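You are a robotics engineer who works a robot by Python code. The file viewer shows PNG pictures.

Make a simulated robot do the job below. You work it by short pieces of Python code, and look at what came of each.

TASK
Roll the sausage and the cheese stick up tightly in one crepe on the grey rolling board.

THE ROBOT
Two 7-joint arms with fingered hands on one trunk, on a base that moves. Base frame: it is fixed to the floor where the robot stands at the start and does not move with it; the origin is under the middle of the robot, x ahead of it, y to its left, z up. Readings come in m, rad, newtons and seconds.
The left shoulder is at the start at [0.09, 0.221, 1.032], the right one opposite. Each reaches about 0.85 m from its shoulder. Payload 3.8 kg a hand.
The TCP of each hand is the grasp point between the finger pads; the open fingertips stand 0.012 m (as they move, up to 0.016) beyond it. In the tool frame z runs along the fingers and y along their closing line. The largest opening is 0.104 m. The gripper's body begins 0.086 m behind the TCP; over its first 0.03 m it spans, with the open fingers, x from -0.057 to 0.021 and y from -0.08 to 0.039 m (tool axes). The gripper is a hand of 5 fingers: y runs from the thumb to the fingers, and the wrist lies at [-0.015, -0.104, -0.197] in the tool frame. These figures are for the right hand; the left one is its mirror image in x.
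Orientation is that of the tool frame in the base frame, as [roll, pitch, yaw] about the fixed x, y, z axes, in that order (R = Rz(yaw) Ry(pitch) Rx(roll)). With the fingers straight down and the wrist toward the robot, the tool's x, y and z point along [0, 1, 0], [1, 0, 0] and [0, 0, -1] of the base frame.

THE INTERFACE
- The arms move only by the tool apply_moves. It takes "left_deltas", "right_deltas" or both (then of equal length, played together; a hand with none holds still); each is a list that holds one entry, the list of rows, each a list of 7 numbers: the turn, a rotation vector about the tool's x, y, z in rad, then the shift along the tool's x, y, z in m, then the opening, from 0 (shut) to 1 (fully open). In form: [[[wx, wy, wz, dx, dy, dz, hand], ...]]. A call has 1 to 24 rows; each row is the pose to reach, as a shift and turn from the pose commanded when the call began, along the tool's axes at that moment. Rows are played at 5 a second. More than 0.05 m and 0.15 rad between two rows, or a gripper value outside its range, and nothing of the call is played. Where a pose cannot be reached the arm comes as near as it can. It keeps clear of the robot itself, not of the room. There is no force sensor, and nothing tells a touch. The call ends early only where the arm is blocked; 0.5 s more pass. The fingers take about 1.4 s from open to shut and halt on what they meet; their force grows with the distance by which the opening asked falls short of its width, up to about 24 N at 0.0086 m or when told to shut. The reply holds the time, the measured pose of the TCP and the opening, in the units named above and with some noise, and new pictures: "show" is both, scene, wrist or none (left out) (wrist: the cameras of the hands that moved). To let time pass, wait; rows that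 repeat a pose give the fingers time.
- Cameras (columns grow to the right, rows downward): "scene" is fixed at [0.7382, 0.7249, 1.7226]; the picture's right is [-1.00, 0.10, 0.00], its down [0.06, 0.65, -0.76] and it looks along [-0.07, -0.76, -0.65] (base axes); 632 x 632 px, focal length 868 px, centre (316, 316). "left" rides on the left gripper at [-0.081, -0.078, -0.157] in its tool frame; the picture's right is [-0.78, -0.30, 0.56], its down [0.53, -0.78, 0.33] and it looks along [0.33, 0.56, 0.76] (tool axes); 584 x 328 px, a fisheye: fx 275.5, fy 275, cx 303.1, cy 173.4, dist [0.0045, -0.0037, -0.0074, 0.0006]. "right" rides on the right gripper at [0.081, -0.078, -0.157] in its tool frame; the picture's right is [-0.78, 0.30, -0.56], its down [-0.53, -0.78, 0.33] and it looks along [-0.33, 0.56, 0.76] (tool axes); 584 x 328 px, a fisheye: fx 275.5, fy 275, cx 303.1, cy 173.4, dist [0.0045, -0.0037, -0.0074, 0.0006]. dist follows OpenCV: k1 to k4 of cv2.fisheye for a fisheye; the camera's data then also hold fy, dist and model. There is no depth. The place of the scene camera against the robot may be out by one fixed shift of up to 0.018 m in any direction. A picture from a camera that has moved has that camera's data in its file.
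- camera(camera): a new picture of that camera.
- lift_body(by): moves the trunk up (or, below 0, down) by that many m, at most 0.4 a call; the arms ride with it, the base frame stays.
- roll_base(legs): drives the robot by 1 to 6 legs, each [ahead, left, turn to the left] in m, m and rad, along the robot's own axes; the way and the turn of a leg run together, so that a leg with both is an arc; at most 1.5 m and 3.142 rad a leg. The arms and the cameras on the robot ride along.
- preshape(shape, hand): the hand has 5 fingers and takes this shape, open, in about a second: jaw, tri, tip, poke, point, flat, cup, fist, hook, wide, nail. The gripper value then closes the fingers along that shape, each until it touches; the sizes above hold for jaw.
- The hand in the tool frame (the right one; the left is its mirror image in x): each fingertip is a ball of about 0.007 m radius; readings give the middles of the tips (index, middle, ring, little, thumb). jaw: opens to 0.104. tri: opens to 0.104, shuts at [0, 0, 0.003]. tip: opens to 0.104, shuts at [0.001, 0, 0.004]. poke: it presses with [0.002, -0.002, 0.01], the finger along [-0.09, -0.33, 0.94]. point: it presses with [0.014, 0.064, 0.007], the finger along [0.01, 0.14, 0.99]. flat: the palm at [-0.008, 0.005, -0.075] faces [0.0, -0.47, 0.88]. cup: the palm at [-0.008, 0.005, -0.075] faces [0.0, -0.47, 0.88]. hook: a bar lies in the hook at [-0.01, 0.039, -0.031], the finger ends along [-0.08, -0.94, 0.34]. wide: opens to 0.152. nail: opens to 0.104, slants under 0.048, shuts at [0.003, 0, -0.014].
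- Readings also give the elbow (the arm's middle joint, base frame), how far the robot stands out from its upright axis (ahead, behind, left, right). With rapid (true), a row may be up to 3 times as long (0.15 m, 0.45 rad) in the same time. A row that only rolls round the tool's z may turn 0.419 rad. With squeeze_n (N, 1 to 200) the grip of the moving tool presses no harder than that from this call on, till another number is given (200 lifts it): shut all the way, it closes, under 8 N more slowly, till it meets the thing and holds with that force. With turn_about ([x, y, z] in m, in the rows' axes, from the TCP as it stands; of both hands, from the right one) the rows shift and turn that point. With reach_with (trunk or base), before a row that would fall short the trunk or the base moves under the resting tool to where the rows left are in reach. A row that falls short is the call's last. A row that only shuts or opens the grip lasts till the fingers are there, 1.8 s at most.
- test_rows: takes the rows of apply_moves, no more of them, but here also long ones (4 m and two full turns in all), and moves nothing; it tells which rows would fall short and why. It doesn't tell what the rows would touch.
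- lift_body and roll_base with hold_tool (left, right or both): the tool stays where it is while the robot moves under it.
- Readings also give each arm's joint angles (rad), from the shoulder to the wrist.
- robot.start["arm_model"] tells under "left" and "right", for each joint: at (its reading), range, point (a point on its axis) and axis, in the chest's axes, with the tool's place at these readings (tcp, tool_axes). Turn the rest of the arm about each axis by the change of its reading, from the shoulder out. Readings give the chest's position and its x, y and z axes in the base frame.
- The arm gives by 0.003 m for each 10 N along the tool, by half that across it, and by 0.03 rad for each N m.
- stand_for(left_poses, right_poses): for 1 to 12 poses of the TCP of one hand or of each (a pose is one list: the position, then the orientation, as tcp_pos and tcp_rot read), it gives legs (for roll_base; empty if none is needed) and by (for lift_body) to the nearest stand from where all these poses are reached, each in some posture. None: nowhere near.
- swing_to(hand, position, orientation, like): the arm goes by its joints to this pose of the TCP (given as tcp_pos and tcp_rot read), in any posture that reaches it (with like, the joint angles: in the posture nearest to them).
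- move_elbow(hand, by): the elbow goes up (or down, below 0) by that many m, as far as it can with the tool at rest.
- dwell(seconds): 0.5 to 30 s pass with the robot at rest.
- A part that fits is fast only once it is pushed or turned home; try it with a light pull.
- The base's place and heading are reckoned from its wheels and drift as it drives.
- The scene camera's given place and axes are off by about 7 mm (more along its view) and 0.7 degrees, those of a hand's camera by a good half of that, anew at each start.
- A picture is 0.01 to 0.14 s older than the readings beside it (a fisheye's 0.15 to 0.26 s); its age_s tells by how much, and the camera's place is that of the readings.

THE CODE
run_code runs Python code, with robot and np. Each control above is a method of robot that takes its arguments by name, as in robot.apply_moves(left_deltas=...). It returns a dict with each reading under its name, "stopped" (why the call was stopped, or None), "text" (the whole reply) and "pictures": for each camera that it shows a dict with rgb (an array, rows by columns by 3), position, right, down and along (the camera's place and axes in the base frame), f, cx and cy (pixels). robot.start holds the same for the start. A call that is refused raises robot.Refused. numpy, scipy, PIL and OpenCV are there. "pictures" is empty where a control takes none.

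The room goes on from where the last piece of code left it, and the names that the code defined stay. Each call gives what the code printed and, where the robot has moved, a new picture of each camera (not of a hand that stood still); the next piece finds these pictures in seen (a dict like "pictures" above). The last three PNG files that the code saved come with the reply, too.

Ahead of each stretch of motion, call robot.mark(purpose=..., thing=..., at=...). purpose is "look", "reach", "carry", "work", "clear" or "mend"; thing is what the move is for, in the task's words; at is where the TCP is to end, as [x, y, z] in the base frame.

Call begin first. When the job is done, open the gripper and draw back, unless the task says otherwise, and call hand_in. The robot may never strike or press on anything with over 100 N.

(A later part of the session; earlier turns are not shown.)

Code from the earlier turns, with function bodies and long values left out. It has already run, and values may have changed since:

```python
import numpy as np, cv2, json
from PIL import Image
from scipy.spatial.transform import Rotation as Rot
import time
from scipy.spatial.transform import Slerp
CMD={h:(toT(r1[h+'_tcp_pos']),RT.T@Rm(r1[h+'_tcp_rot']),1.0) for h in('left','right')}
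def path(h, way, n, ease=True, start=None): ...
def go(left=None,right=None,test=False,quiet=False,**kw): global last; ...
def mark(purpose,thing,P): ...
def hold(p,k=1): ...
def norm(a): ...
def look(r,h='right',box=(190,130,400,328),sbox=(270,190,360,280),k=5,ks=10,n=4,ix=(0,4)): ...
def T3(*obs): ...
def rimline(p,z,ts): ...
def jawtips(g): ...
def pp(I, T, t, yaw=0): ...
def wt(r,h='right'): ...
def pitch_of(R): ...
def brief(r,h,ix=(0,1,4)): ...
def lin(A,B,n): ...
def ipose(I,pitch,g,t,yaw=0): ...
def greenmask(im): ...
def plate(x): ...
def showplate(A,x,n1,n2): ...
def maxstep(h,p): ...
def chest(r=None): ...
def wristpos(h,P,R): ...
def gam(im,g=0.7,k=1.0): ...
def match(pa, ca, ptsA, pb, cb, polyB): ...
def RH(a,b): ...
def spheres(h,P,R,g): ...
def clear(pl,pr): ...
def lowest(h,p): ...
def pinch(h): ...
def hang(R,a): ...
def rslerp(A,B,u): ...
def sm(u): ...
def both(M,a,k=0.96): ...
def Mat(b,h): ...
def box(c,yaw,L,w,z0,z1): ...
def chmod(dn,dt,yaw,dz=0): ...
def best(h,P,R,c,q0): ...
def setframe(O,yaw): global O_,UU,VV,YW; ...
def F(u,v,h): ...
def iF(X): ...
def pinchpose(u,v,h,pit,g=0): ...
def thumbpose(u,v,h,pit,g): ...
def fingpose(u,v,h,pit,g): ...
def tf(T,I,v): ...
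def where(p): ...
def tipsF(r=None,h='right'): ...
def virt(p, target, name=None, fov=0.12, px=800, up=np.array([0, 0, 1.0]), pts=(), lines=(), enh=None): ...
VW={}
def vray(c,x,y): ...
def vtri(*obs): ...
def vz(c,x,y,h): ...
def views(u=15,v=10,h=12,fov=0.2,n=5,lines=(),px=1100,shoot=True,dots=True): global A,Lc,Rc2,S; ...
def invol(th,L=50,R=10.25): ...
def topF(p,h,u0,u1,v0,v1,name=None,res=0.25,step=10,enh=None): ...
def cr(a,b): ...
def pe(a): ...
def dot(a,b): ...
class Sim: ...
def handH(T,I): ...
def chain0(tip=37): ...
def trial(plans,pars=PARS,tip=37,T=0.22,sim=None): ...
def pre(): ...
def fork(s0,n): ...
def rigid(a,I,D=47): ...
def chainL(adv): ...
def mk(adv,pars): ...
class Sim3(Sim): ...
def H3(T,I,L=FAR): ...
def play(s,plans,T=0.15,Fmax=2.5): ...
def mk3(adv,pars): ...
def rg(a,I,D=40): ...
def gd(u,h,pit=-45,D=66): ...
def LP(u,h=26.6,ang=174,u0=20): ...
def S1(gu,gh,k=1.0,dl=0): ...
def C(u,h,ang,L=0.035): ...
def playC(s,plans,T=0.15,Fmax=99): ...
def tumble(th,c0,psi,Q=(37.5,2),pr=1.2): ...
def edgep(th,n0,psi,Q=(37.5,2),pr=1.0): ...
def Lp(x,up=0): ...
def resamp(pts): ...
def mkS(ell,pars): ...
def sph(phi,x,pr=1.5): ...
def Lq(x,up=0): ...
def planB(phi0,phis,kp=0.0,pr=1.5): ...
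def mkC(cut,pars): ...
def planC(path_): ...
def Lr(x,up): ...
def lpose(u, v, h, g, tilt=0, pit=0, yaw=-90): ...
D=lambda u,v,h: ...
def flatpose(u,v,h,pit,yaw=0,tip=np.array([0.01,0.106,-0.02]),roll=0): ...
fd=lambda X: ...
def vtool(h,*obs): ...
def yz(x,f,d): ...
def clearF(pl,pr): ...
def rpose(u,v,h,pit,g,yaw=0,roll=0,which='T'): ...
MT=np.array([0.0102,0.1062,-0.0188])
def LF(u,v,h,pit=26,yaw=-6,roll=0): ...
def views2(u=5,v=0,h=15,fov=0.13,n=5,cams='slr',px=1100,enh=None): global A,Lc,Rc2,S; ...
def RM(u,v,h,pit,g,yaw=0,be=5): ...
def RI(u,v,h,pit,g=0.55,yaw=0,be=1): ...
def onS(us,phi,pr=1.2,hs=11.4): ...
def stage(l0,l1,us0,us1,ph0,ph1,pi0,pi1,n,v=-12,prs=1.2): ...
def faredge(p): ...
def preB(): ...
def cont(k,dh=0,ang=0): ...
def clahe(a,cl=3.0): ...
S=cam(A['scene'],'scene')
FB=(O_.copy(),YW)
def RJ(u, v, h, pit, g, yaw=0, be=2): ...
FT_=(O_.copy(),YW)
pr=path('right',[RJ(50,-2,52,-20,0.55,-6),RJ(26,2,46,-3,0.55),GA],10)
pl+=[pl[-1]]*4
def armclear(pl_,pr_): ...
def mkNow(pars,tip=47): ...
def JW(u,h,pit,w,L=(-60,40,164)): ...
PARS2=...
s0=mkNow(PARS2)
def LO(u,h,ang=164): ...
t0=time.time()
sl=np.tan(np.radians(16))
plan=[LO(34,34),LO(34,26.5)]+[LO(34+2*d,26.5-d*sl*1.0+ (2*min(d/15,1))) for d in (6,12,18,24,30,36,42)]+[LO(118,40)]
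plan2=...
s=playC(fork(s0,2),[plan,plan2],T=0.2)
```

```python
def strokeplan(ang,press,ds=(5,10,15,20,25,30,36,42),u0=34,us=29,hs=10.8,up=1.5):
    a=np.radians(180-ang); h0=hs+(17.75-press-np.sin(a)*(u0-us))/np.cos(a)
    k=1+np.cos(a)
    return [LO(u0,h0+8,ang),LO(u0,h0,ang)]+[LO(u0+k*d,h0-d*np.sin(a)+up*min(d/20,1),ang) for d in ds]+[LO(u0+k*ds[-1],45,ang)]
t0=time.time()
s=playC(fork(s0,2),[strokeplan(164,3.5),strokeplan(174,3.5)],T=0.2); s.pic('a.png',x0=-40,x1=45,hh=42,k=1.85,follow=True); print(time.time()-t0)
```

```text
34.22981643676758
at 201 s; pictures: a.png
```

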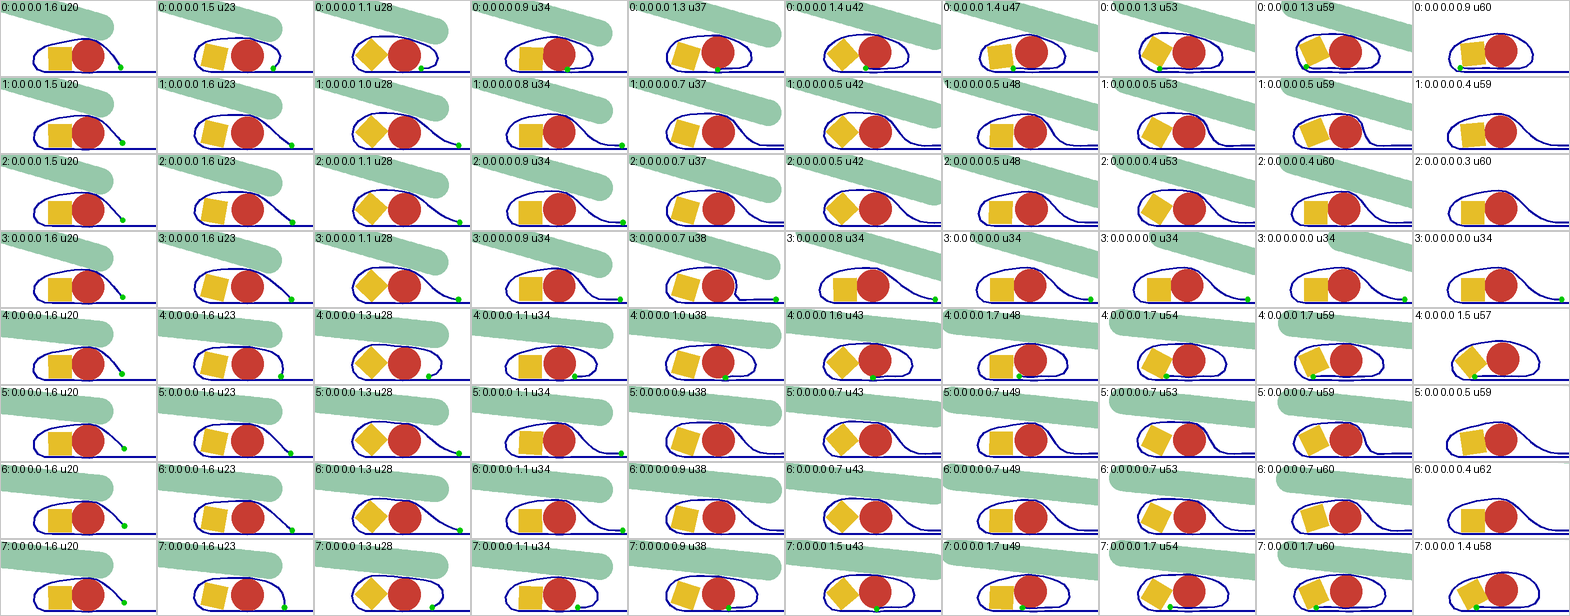

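```python
def JS(us,hf,pit,w,L=(-60,40,164)):
    # pose by finger tip centre (us,hf), pitch, width
    a=np.radians(pit);y=np.array([np.cos(a),np.sin(a)]);f=np.array([us,hf])
    return [C(*(f-y*w),105+pit),C(*f,72+pit),C(*L,L=0.08)]
def JC(uf,hf,pit,w0,w):
    a=np.radians(pit);y=np.array([np.cos(a),np.sin(a)]);c=np.array([uf,hf])-y*w0/2
    return JW(c[0],c[1],pit,w)
pre=[JW(24,30,5,71),JW(24,11.5,5,71),JW(22,11.5,5,54),JW(22,11.5,5,44)]
s1=playC(fork(s0,1),[pre],T=0.2,Fmax=3); print(s1.fr[-1][5][:,:2,:2]*1000, s1.ps*1000)
W0=48
pa=[pre[-1],JC(50,11.5,-15,W0,44),JC(54,10.5,-35,W0,44),JC(57,12.5,-32,W0,52),JC(64,20,-25,W0,62),JC(70,45,-15,W0,70)]
pb=[pre[-1],JC(50,11.5,-15,W0,44),JC(54,10.5,-35,W0,44),JC(58,10.5,-8,W0,44),JC(60,13,-8,W0,60),JC(62,45,-5,W0,70)]
t0=time.time()
s2=playC(fork(s1,2),[pa,pb],T=0.25,Fmax=3); s2.pic('a.png',x0=-15,x1=90,hh=48,k=2.4); print(time.time()-t0, s2.ps*1000)
```

```text
[[[-0.548   9.9914]
  [44.5361 13.6241]]

 [[-0.5719  9.9243]
  [44.4903 13.6051]]

 [[-0.6204  9.9795]
  [44.4644 13.4874]]

 [[-0.579   9.8986]
  [44.5069 13.6635]]] [[28.4787 10.2234]
 [28.4749 10.3287]
 [28.242  10.4851]
 [28.4844 10.1561]]
18.734137296676636 [[30.0342 10.4254]
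 [27.5588 10.5598]
 [30.1543 10.4597]
 [29.7182 10.4167]
 [37.7518 10.4387]
 [33.7952 10.4895]
 [41.4725 10.4498]
 [33.7774 10.4457]]
at 201 s; pictures: a.png
```

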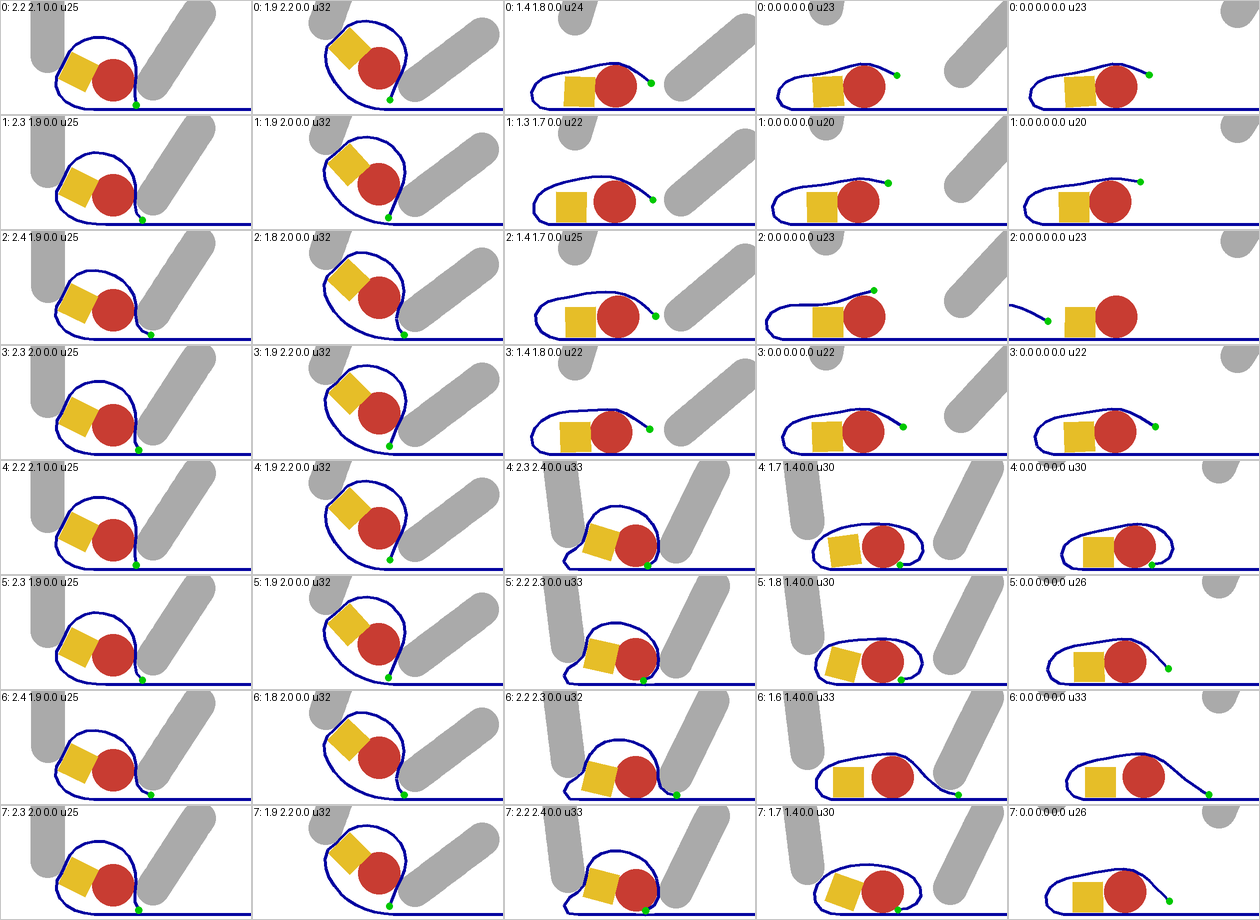

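```python
GB=RJ(22,2,11.8,5,0.5)
pr2=pr[:9]+path('right',[RJ(23,2,27,3,0.53),GB],4,ease=False,start=pr[8])
pr2=hold(pr2,1); pl2=hold(pl,len(pr2)-len(pl))
for b in pr2[8:]: print(where(b))
t=go(left=pl2,right=pr2,test=True)
if 'every row is in reach' in t['text']:
    mark('reach','crepe roll (take it between thumb and fingers)',GB[0])
    r=go(left=pl2,right=pr2)
    print(tipsF(r,'right'))
    views2(30,-5,12,fov=0.14,cams='slr')
```

```text
(array([-11.6,   2. ,  39.8]), array([60.1,  2.1, 39.1]), np.float64(0.2), np.float64(0.55))
(array([-11.9,   2. ,  33.4]), array([58.8,  2. , 34.4]), np.float64(1.5), np.float64(0.54))
(array([-12. ,   2. ,  26.2]), array([57.6,  2. , 28.8]), np.float64(2.9), np.float64(0.531))
(array([-11.8,   2. ,  18.3]), array([56.2,  2. , 22.1]), np.float64(4.0), np.float64(0.516))
(array([-11.4,   2. ,   9.4]), array([54.9,  2. , 14.3]), np.float64(5.0), np.float64(0.5))
(array([-11.4,   2. ,   9.4]), array([54.9,  2. , 14.3]), np.float64(5.0), np.float64(0.5))
every row is in reach
left fingertips at the last pose, as now bent (base frame): [[0.721, -0.197, 0.88], [0.736, -0.178, 0.878], [0.735, -0.154, 0.882], [0.713, -0.127, 0.881], [0.67, -0.213, 0.89]]
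right fingertips at the last pose, as now bent (base frame): [[0.89, -0.175, 0.845], [0.891, -0.191, 0.844], [0.892, -0.208, 0.848], [0.894, -0.222, 0.859], [0.819, -0.184, 0.839]]
left TCP [ 0.6615 -0.0024  0.8287] err mm [ 1.7 -2.5  2. ] rot err [-0.009 -0.002  0.011] gap 0.0 q [0.89, -0.024, -1.592, 1.782, -0.157, -1.588, 1.407] elbow [0.46 0.34 0.96]
   tips [[-0.0112, 0.0975, -0.0254], [0.0108, 0.1062, -0.02], [0.0327, 0.1, -0.0264], [0.055, 0.0729, -0.033], [-0.0423, 0.0574, -0.0466]]
right TCP [0.8739 0.0331 0.8453] err mm [ 1.9  0.4 -0.2] rot err [-0.     0.002 -0.004] gap 0.0515 q [0.723, 0.866, -0.749, 1.822, 0.595, -1.082, 0.709] elbow [ 0.55 -0.27  1.01]
   tips [[0.0057, 0.033, 0.0035], [-0.0108, 0.0327, 0.0037], [-0.0275, 0.0336, -0.0003], [-0.042, 0.0348, -0.0122], [0.0006, -0.0331, 0.0027]]
t 204.1 stopped None chest [0.2881, 0.0319, 1.1708]
real s 8.1
[[56.7, 7.3, 15.1], [56.4, -9.2, 14.3], [57.0, -26.0, 17.8], [57.2, -40.9, 29.3], [-9.2, 2.4, 10.1]]
at 204 s; pictures: scene, right, left, a.png, b.png, c.png
```

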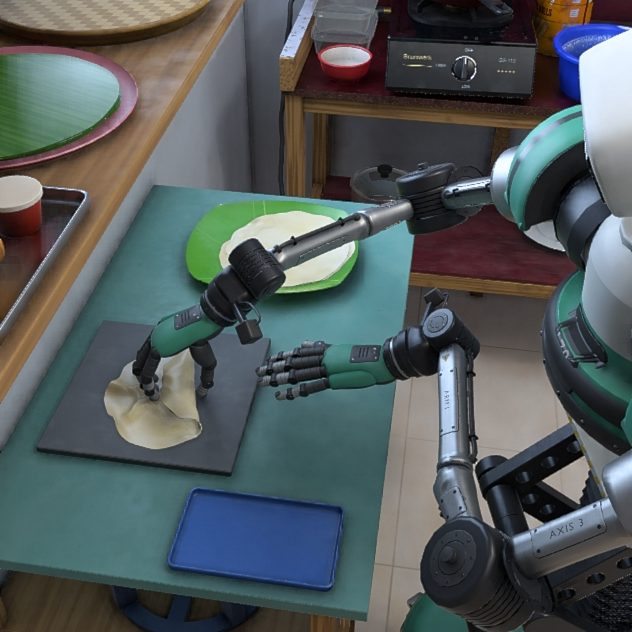

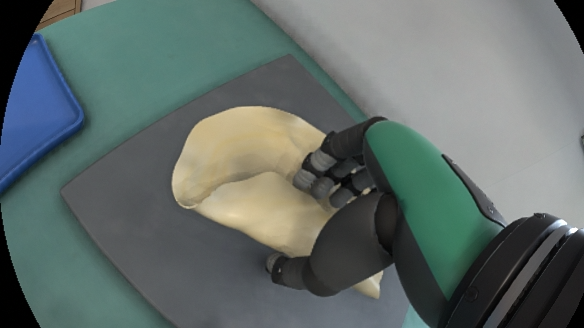

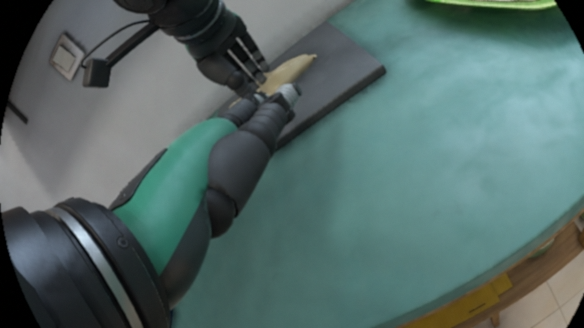

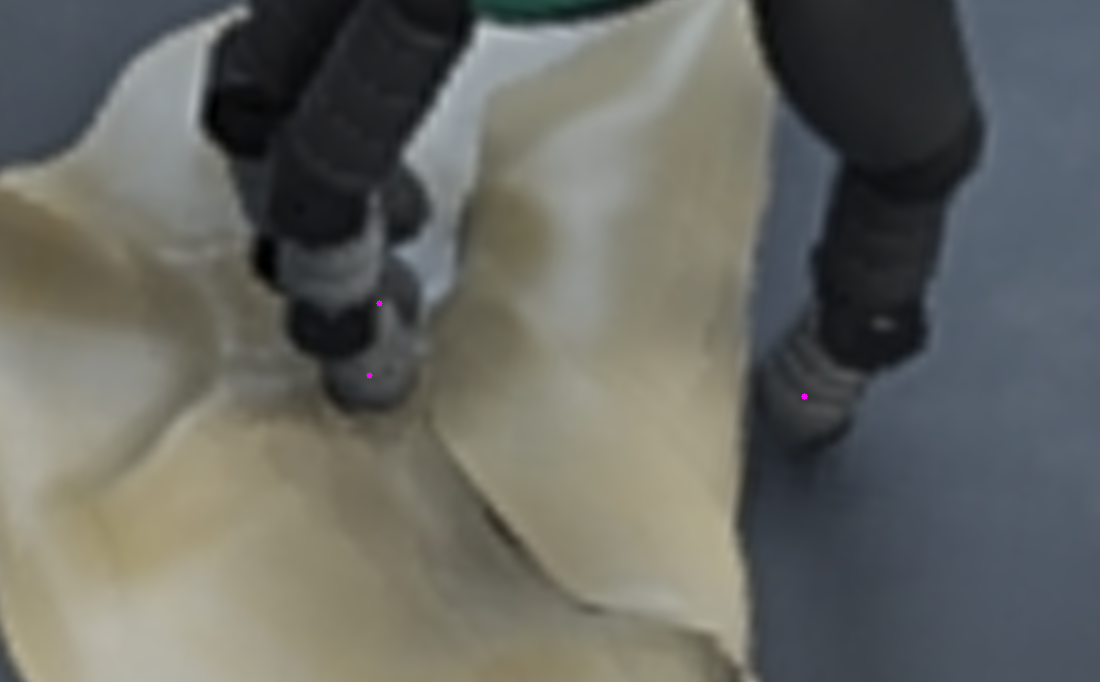

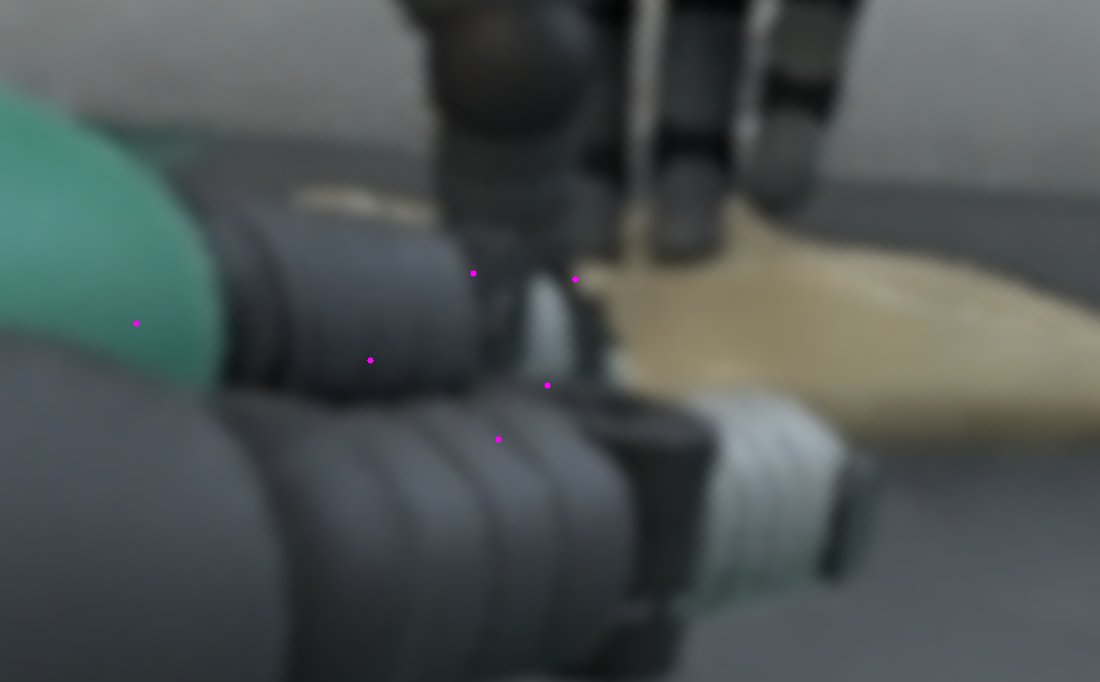

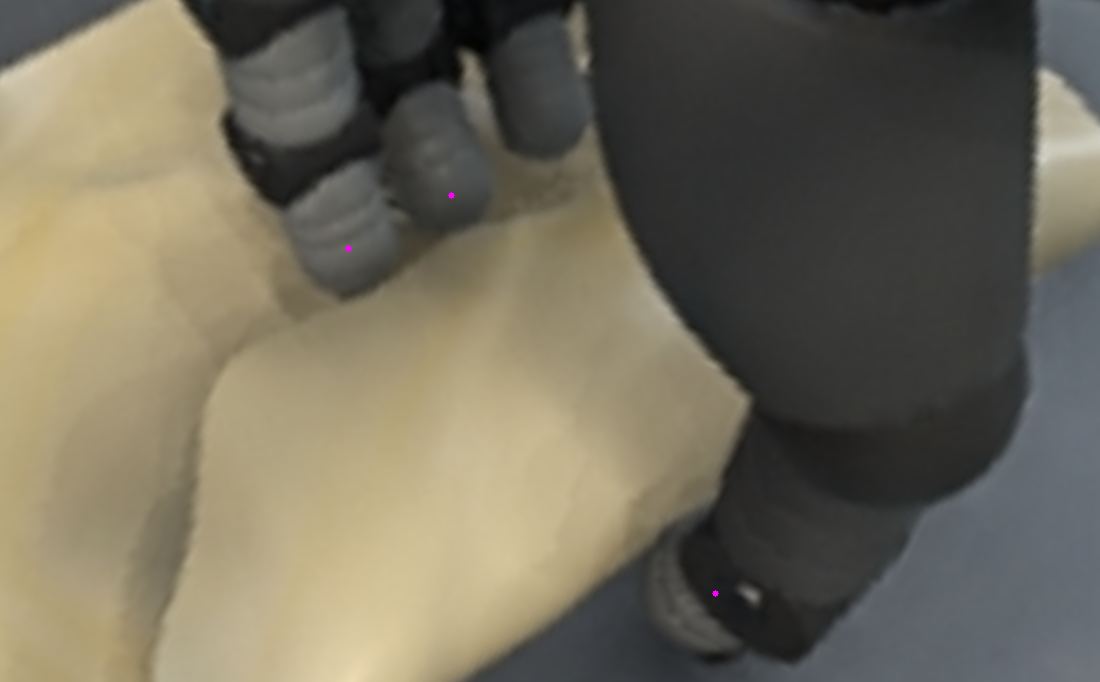

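```python
G1=RJ(21.5,2,10.8,4,0.26)
p=hold(lin(CMD['right'],G1,4),2)
mark('work','crepe roll (snug the flap against the fillings)',G1[0])
r=go(right=p,squeeze_n=3)
print(tipsF(r,'right'))
views2(25,-5,12,fov=0.14,cams='slr')
```

```text
right TCP [0.8718 0.0317 0.8467] err mm [ 0.2 -1.   2.2] rot err [ 0.002  0.002 -0.003] gap 0.0348 q [0.728, 0.864, -0.749, 1.817, 0.614, -1.098, 0.7] elbow [ 0.55 -0.27  1.01]
   tips [[0.0057, 0.0241, 0.0036], [-0.011, 0.026, 0.0038], [-0.0279, 0.0216, 0.0007], [-0.043, 0.0239, -0.0112], [0.0016, -0.0241, 0.0029]]
t 205.7 stopped None chest [0.288, 0.0318, 1.1708]
real s 8.4
[[45.4, 6.6, 15.3], [47.3, -10.1, 14.6], [42.7, -27.0, 16.7], [44.1, -42.6, 28.2], [-2.7, 2.7, 12.5]]
at 206 s; pictures: scene, right, a.png, b.png, c.png
```

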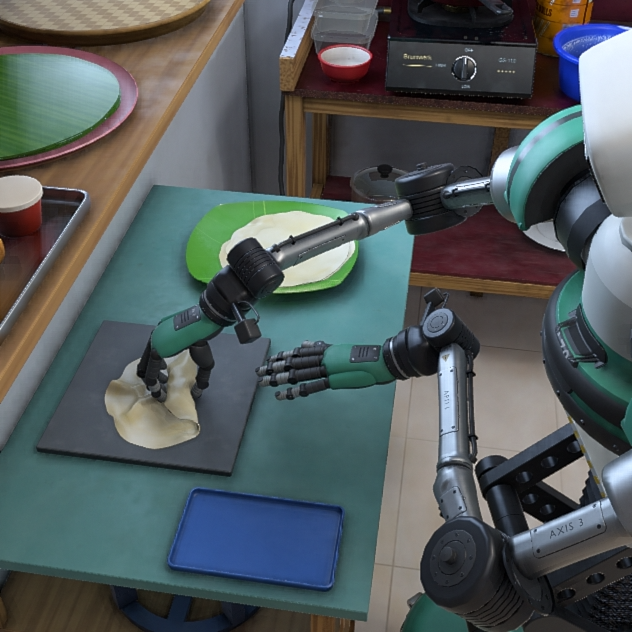

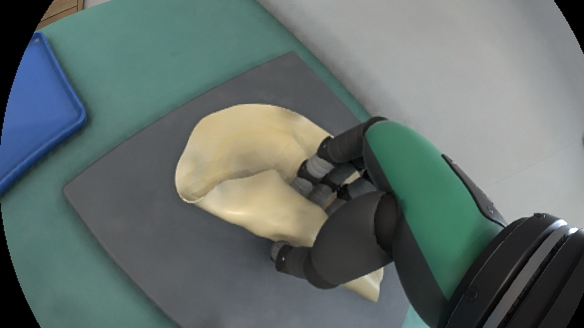

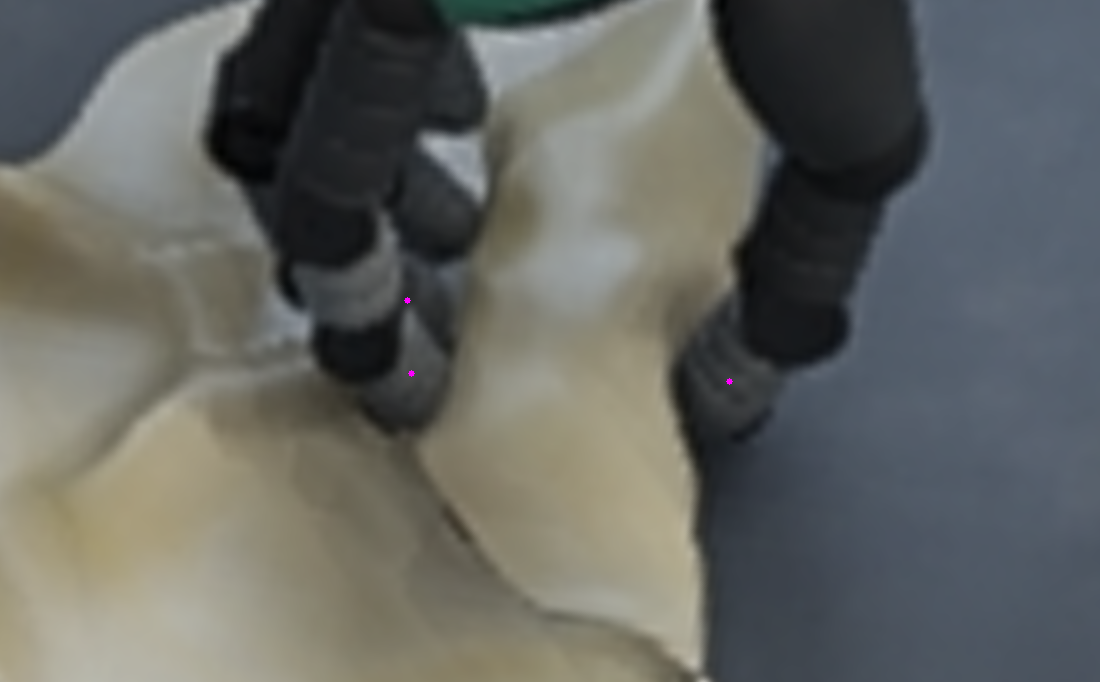

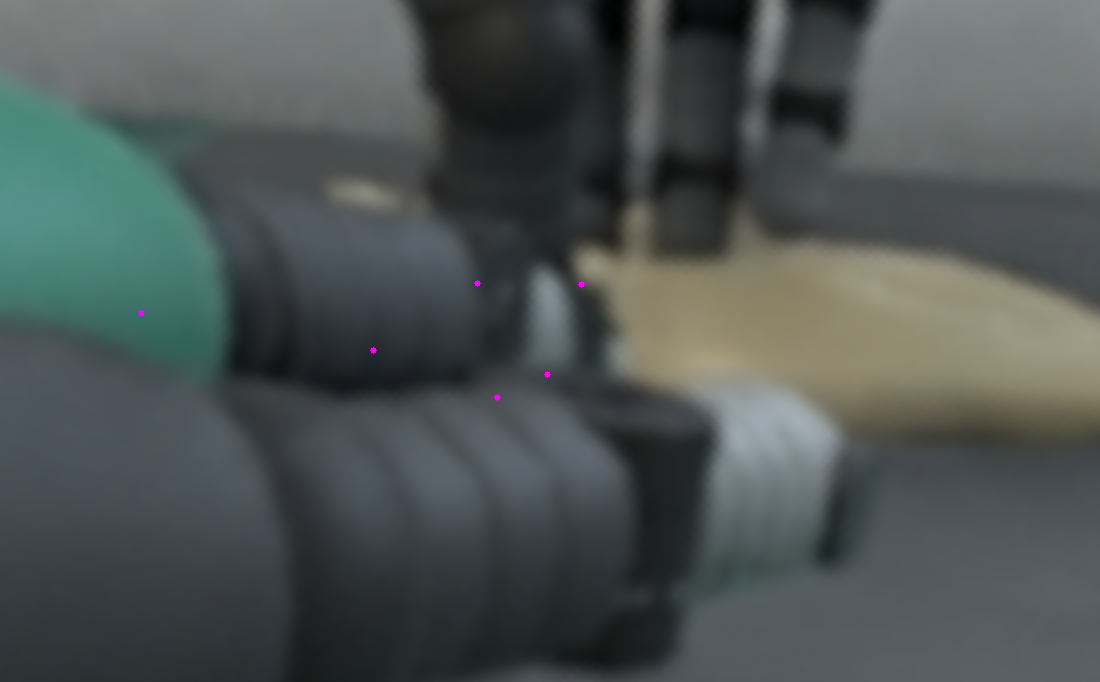

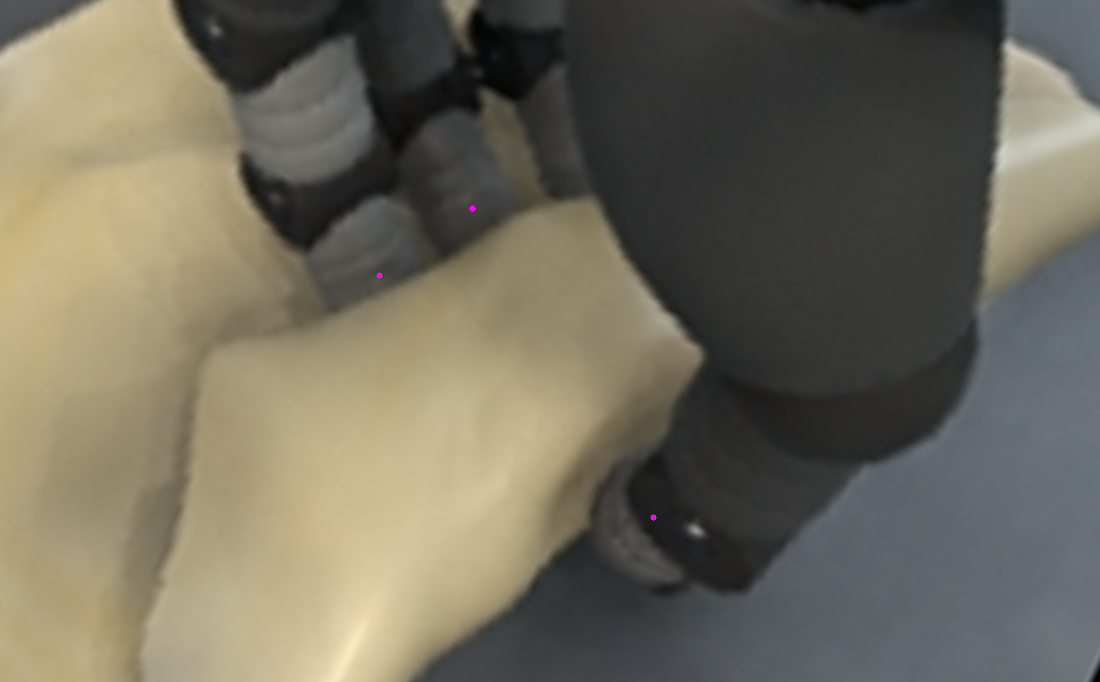

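```python
print(FB,FT_)
def RJf(uf,hf,pit,g=0.26,v=2,hw=24.1,yaw=0):
    a=np.radians(pit); return RJ(uf-hw*np.cos(a),v,hf-hw*np.sin(a),pit,g,yaw)
def blend(A,B,a):
    return (A[0]+(B[0]-A[0])*a,Slerp([0,1],Rot.from_matrix(np.array([A[1],B[1]])))(a).as_matrix(),A[2])
def both(*a,**k):
    setframe(*FB);A=RJf(*a,**k);setframe(*FT_);B=RJf(*a,**k);return A,B
W1=blend(*both(45.5,15,-4),0.3); W2=blend(*both(45.5,14,-18),0.8)
setframe(*FT_); W3=RJf(45.5,11.8,-24); W4=RJf(47.5,11.6,-12); W5=RJf(48.5,12,0)
p=path('right',[W1,W2,W3],8)+path('right',[W4,W5],4,start=W3)
p=hold(p,2)
for b in p: print(where((b[0],b[1],0.33)), clearF(CMD['left'],b))
t=go(right=p,test=True)
```

```text
(array([0.852 , 0.0243, 0.    ]), 17.9) (array([0.818, 0.012, 0.   ]), 5.0)
(array([28.8,  9.9, 12. ]), array([76.5, 20.1, 12.9]), np.float64(2.1), 0.33) (0.053, 9, 18)
(array([24.6,  8.9, 15.9]), array([72.6, 17.8, 14.1]), np.float64(-1.1), 0.33) (0.0524, 9, 18)
(array([19.5,  7.6, 20. ]), array([67.5, 14.8, 14.7]), np.float64(-5.2), 0.33) (0.0523, 9, 18)
(array([14.2,  6.2, 24.2]), array([61.8, 11.5, 14.9]), np.float64(-9.9), 0.33) (0.0528, 9, 18)
(array([ 9.3,  4.8, 27.7]), array([56.2,  8.2, 14.5]), np.float64(-14.7), 0.33) (0.0522, 9, 17)
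(array([ 5.3,  3.5, 29.9]), array([51.2,  5.4, 13.3]), np.float64(-18.8), 0.33) (0.0496, 9, 17)
(array([ 2.7,  2.6, 31.3]), array([47.6,  3.3, 12.1]), np.float64(-22.1), 0.33) (0.048, 9, 17)
(array([ 1.2,  2. , 32.1]), array([45.4,  2. , 11.4]), np.float64(-24.0), 0.33) (0.0472, 9, 17)
(array([ 0.6,  2. , 28.5]), array([46.3,  2. , 11.2]), np.float64(-19.6), 0.33) (0.045, 9, 17)
(array([-0.1,  2. , 22.2]), array([47.5,  2. , 11.2]), np.float64(-12.0), 0.33) (0.0406, 9, 18)
(array([-0.3,  2. , 16. ]), array([48.3,  2. , 11.4]), np.float64(-4.4), 0.33) (0.0312, 9, 18)
(array([-0.3,  2. , 12.5]), array([48.6,  2. , 11.6]), np.float64(-0.0), 0.33) (0.0261, 9, 18)
(array([-0.3,  2. , 12.5]), array([48.6,  2. , 11.6]), np.float64(-0.0), 0.33) (0.0261, 9, 18)
(array([-0.3,  2. , 12.5]), array([48.6,  2. , 11.6]), np.float64(-0.0), 0.33) (0.0261, 9, 18)
every row is in reach
right fingertips at the last pose, as now bent (base frame): [[0.845, -0.189, 0.842], [0.843, -0.206, 0.841], [0.837, -0.222, 0.845], [0.835, -0.237, 0.856], [0.799, -0.186, 0.843]]
at 206 s; pictures: scene
```

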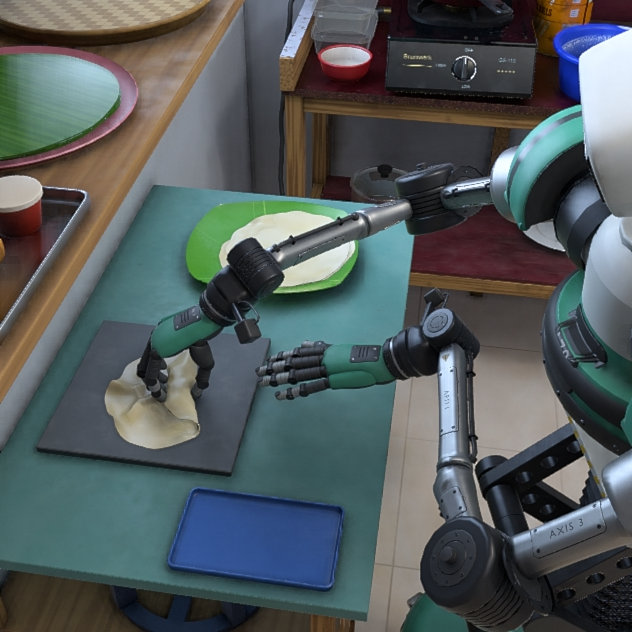

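```python
mark('work','crepe roll (draw back, square up and tuck the flap)',W5[0])
r=go(right=hold(p[:8],1))
print(tipsF(r,'right'))
views2(35,-5,12,fov=0.16,cams='slr')
```

```text
right TCP [0.8435 0.0156 0.8553] err mm [ 0.6 -0.5  0.3] rot err [ 0.001  0.003 -0.001] gap 0.0316 q [0.93, 0.703, -0.744, 1.564, 0.873, -1.607, 0.724] elbow [ 0.59 -0.23  1.02]
   tips [[0.0056, 0.0231, 0.0042], [-0.0111, 0.0219, 0.0045], [-0.0282, 0.0197, 0.0017], [-0.0429, 0.0196, -0.0122], [-0.0007, -0.0231, 0.0037]]
t 208.0 stopped None chest [0.2885, 0.0317, 1.1708]
real s 12.2
[[45.1, 7.0, 12.5], [43.6, -9.6, 12.2], [42.5, -26.8, 15.1], [47.9, -42.0, 27.3], [3.1, 0.8, 31.7]]
at 208 s; pictures: scene, right, a.png, b.png, c.png
```

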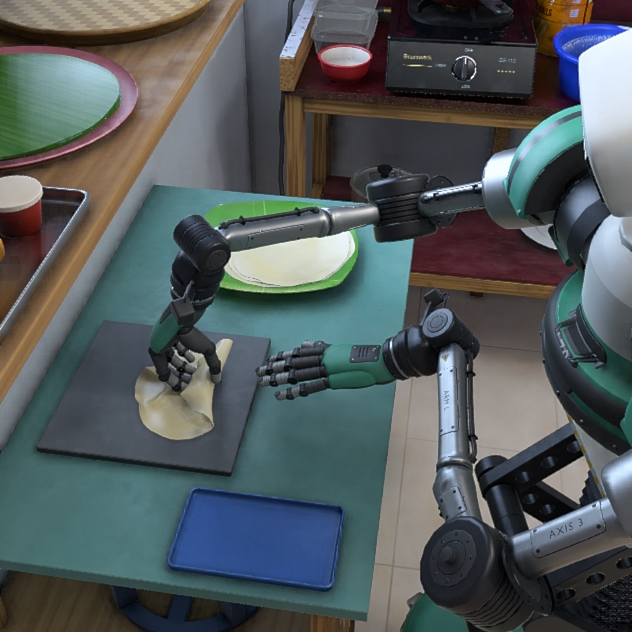

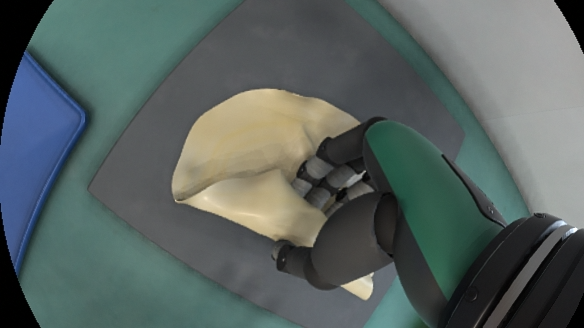

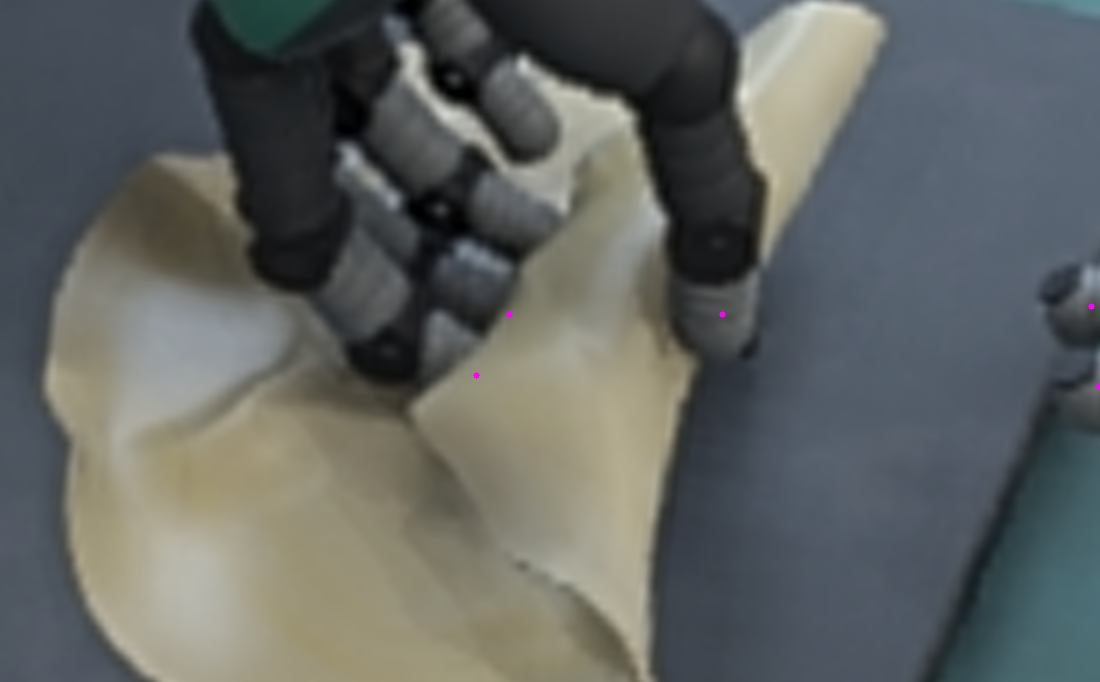

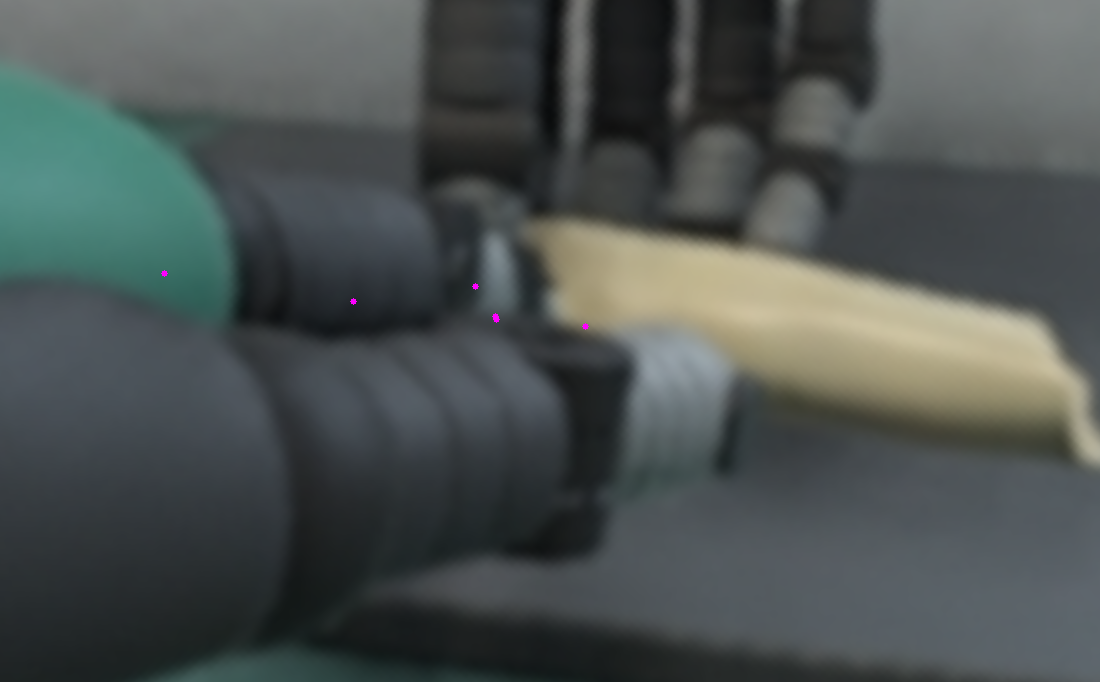

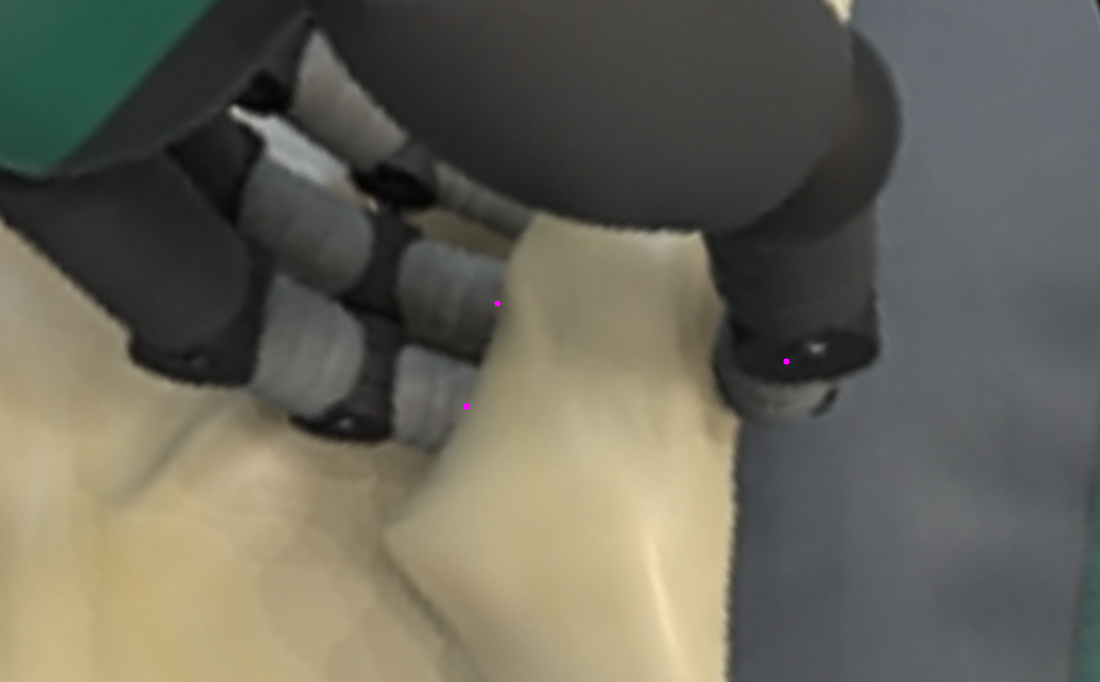

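```python
W4=RJf(48,11.6,-12); W5=RJf(49.5,11.8,0)
p=hold(path('right',[W4,W5],4),2)
mark('work','crepe roll (set it down on the tucked flap)',W5[0])
r=go(right=p)
print(tipsF(r,'right'))
views2(35,-5,12,fov=0.16,cams='sr')
topF(S,3,-50,170,-130,130,'c.png',res=0.25,step=20)
```

```text
right TCP [0.8437 0.015  0.8457] err mm [ 0.6 -1.1  0.2] rot err [ 0.001 -0.001 -0.001] gap 0.0315 q [0.712, 0.892, -0.761, 1.923, 0.534, -1.293, 0.967] elbow [ 0.54 -0.28  1.01]
   tips [[0.0056, 0.0231, 0.0042], [-0.0111, 0.0219, 0.0045], [-0.0282, 0.0197, 0.0017], [-0.0429, 0.0196, -0.0122], [-0.0007, -0.0231, 0.0037]]
t 209.4 stopped None chest [0.2883, 0.0318, 1.1706]
real s 6.5
[[49.0, 6.5, 12.0], [47.8, -10.2, 11.1], [45.5, -27.4, 13.3], [45.4, -42.6, 26.7], [2.8, 0.2, 12.2]]
at 209 s; pictures: scene, right, a.png, b.png, c.png
```

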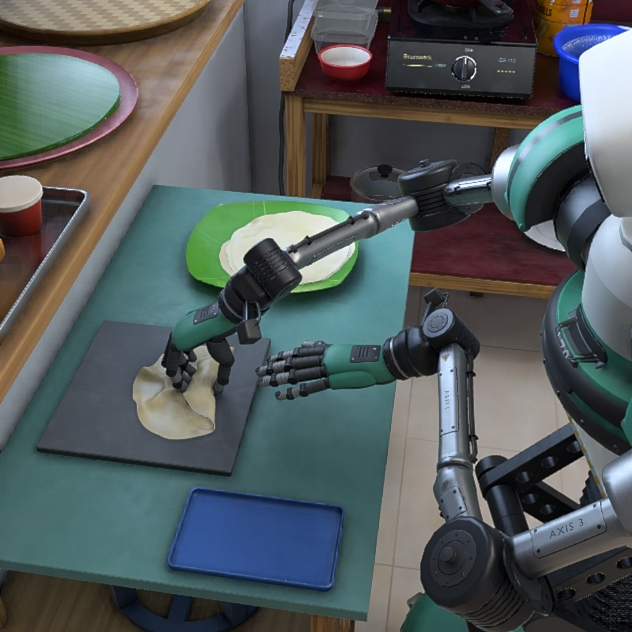

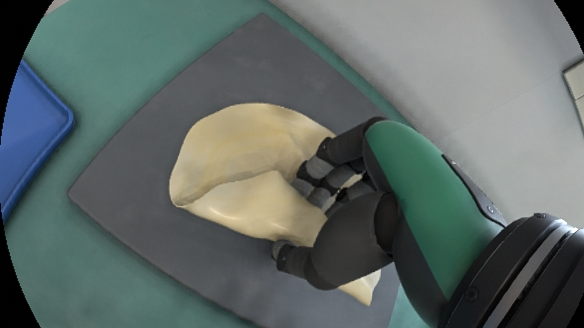

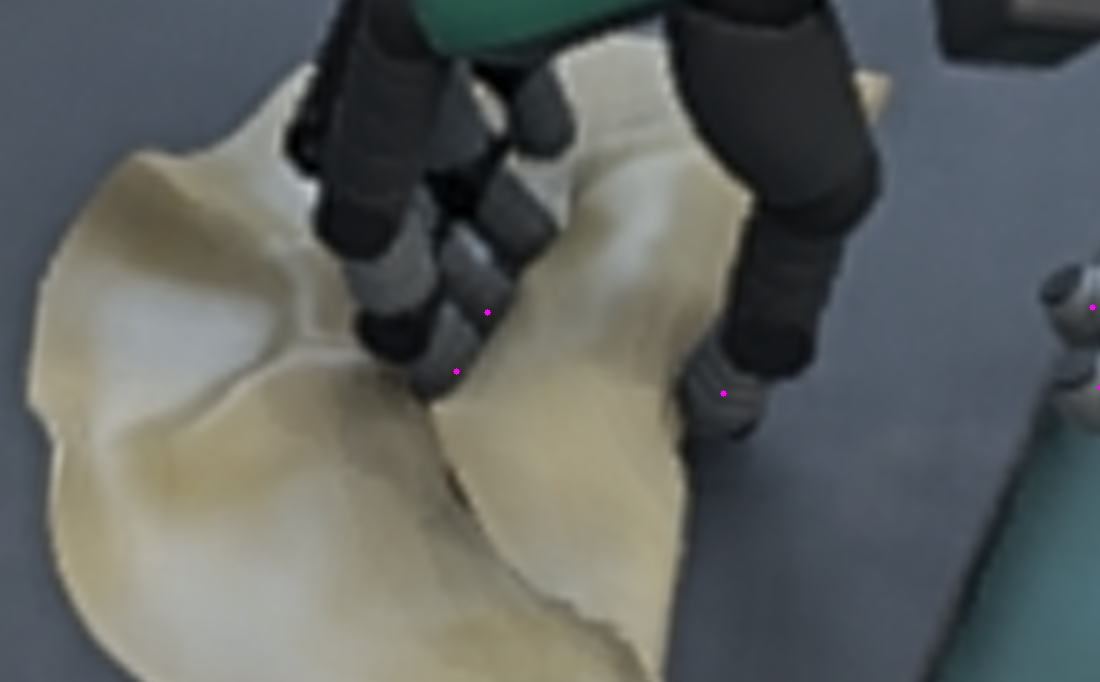

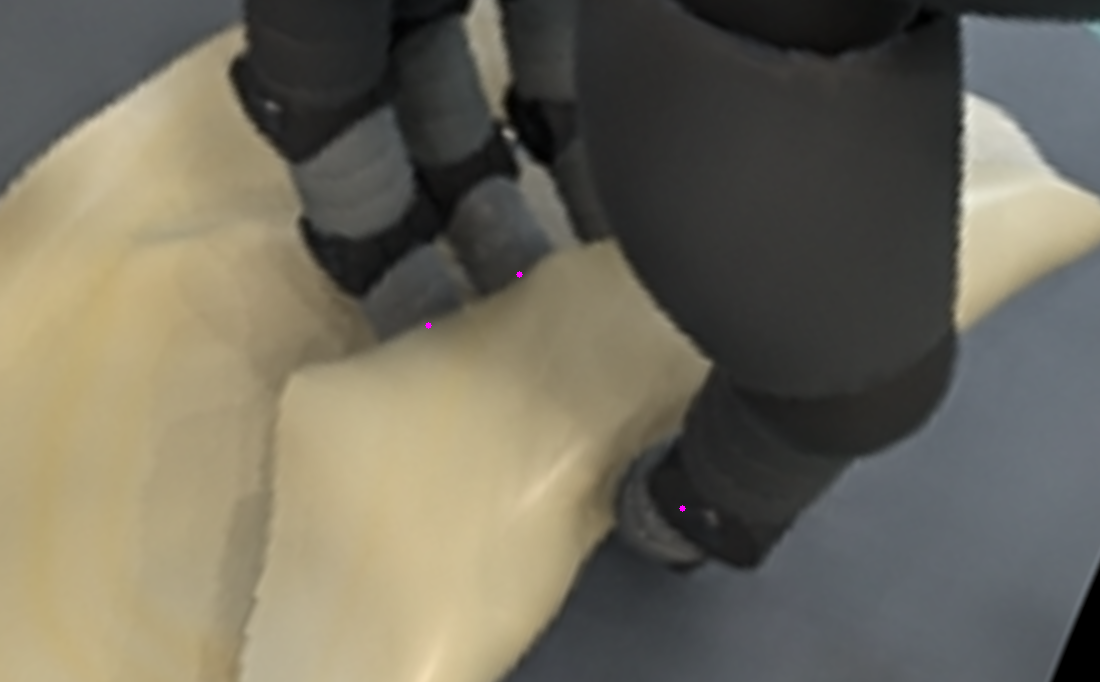

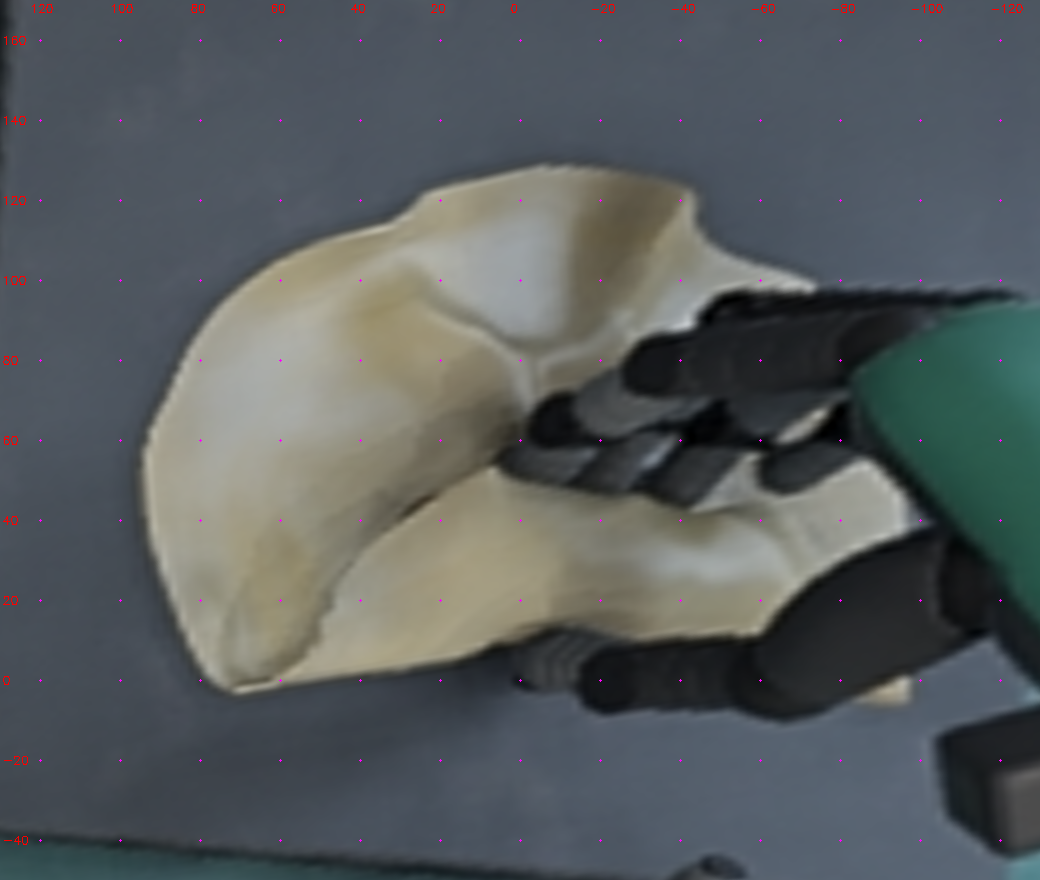

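```python
try:
    print(vtri([VW['s'],VW['r']],[(432,403),(290,375)]))
except Exception as e: print(e)
```

```text
vray() missing 1 required positional argument: 'y'
at 209 s; pictures: none, as the robot has not moved
```

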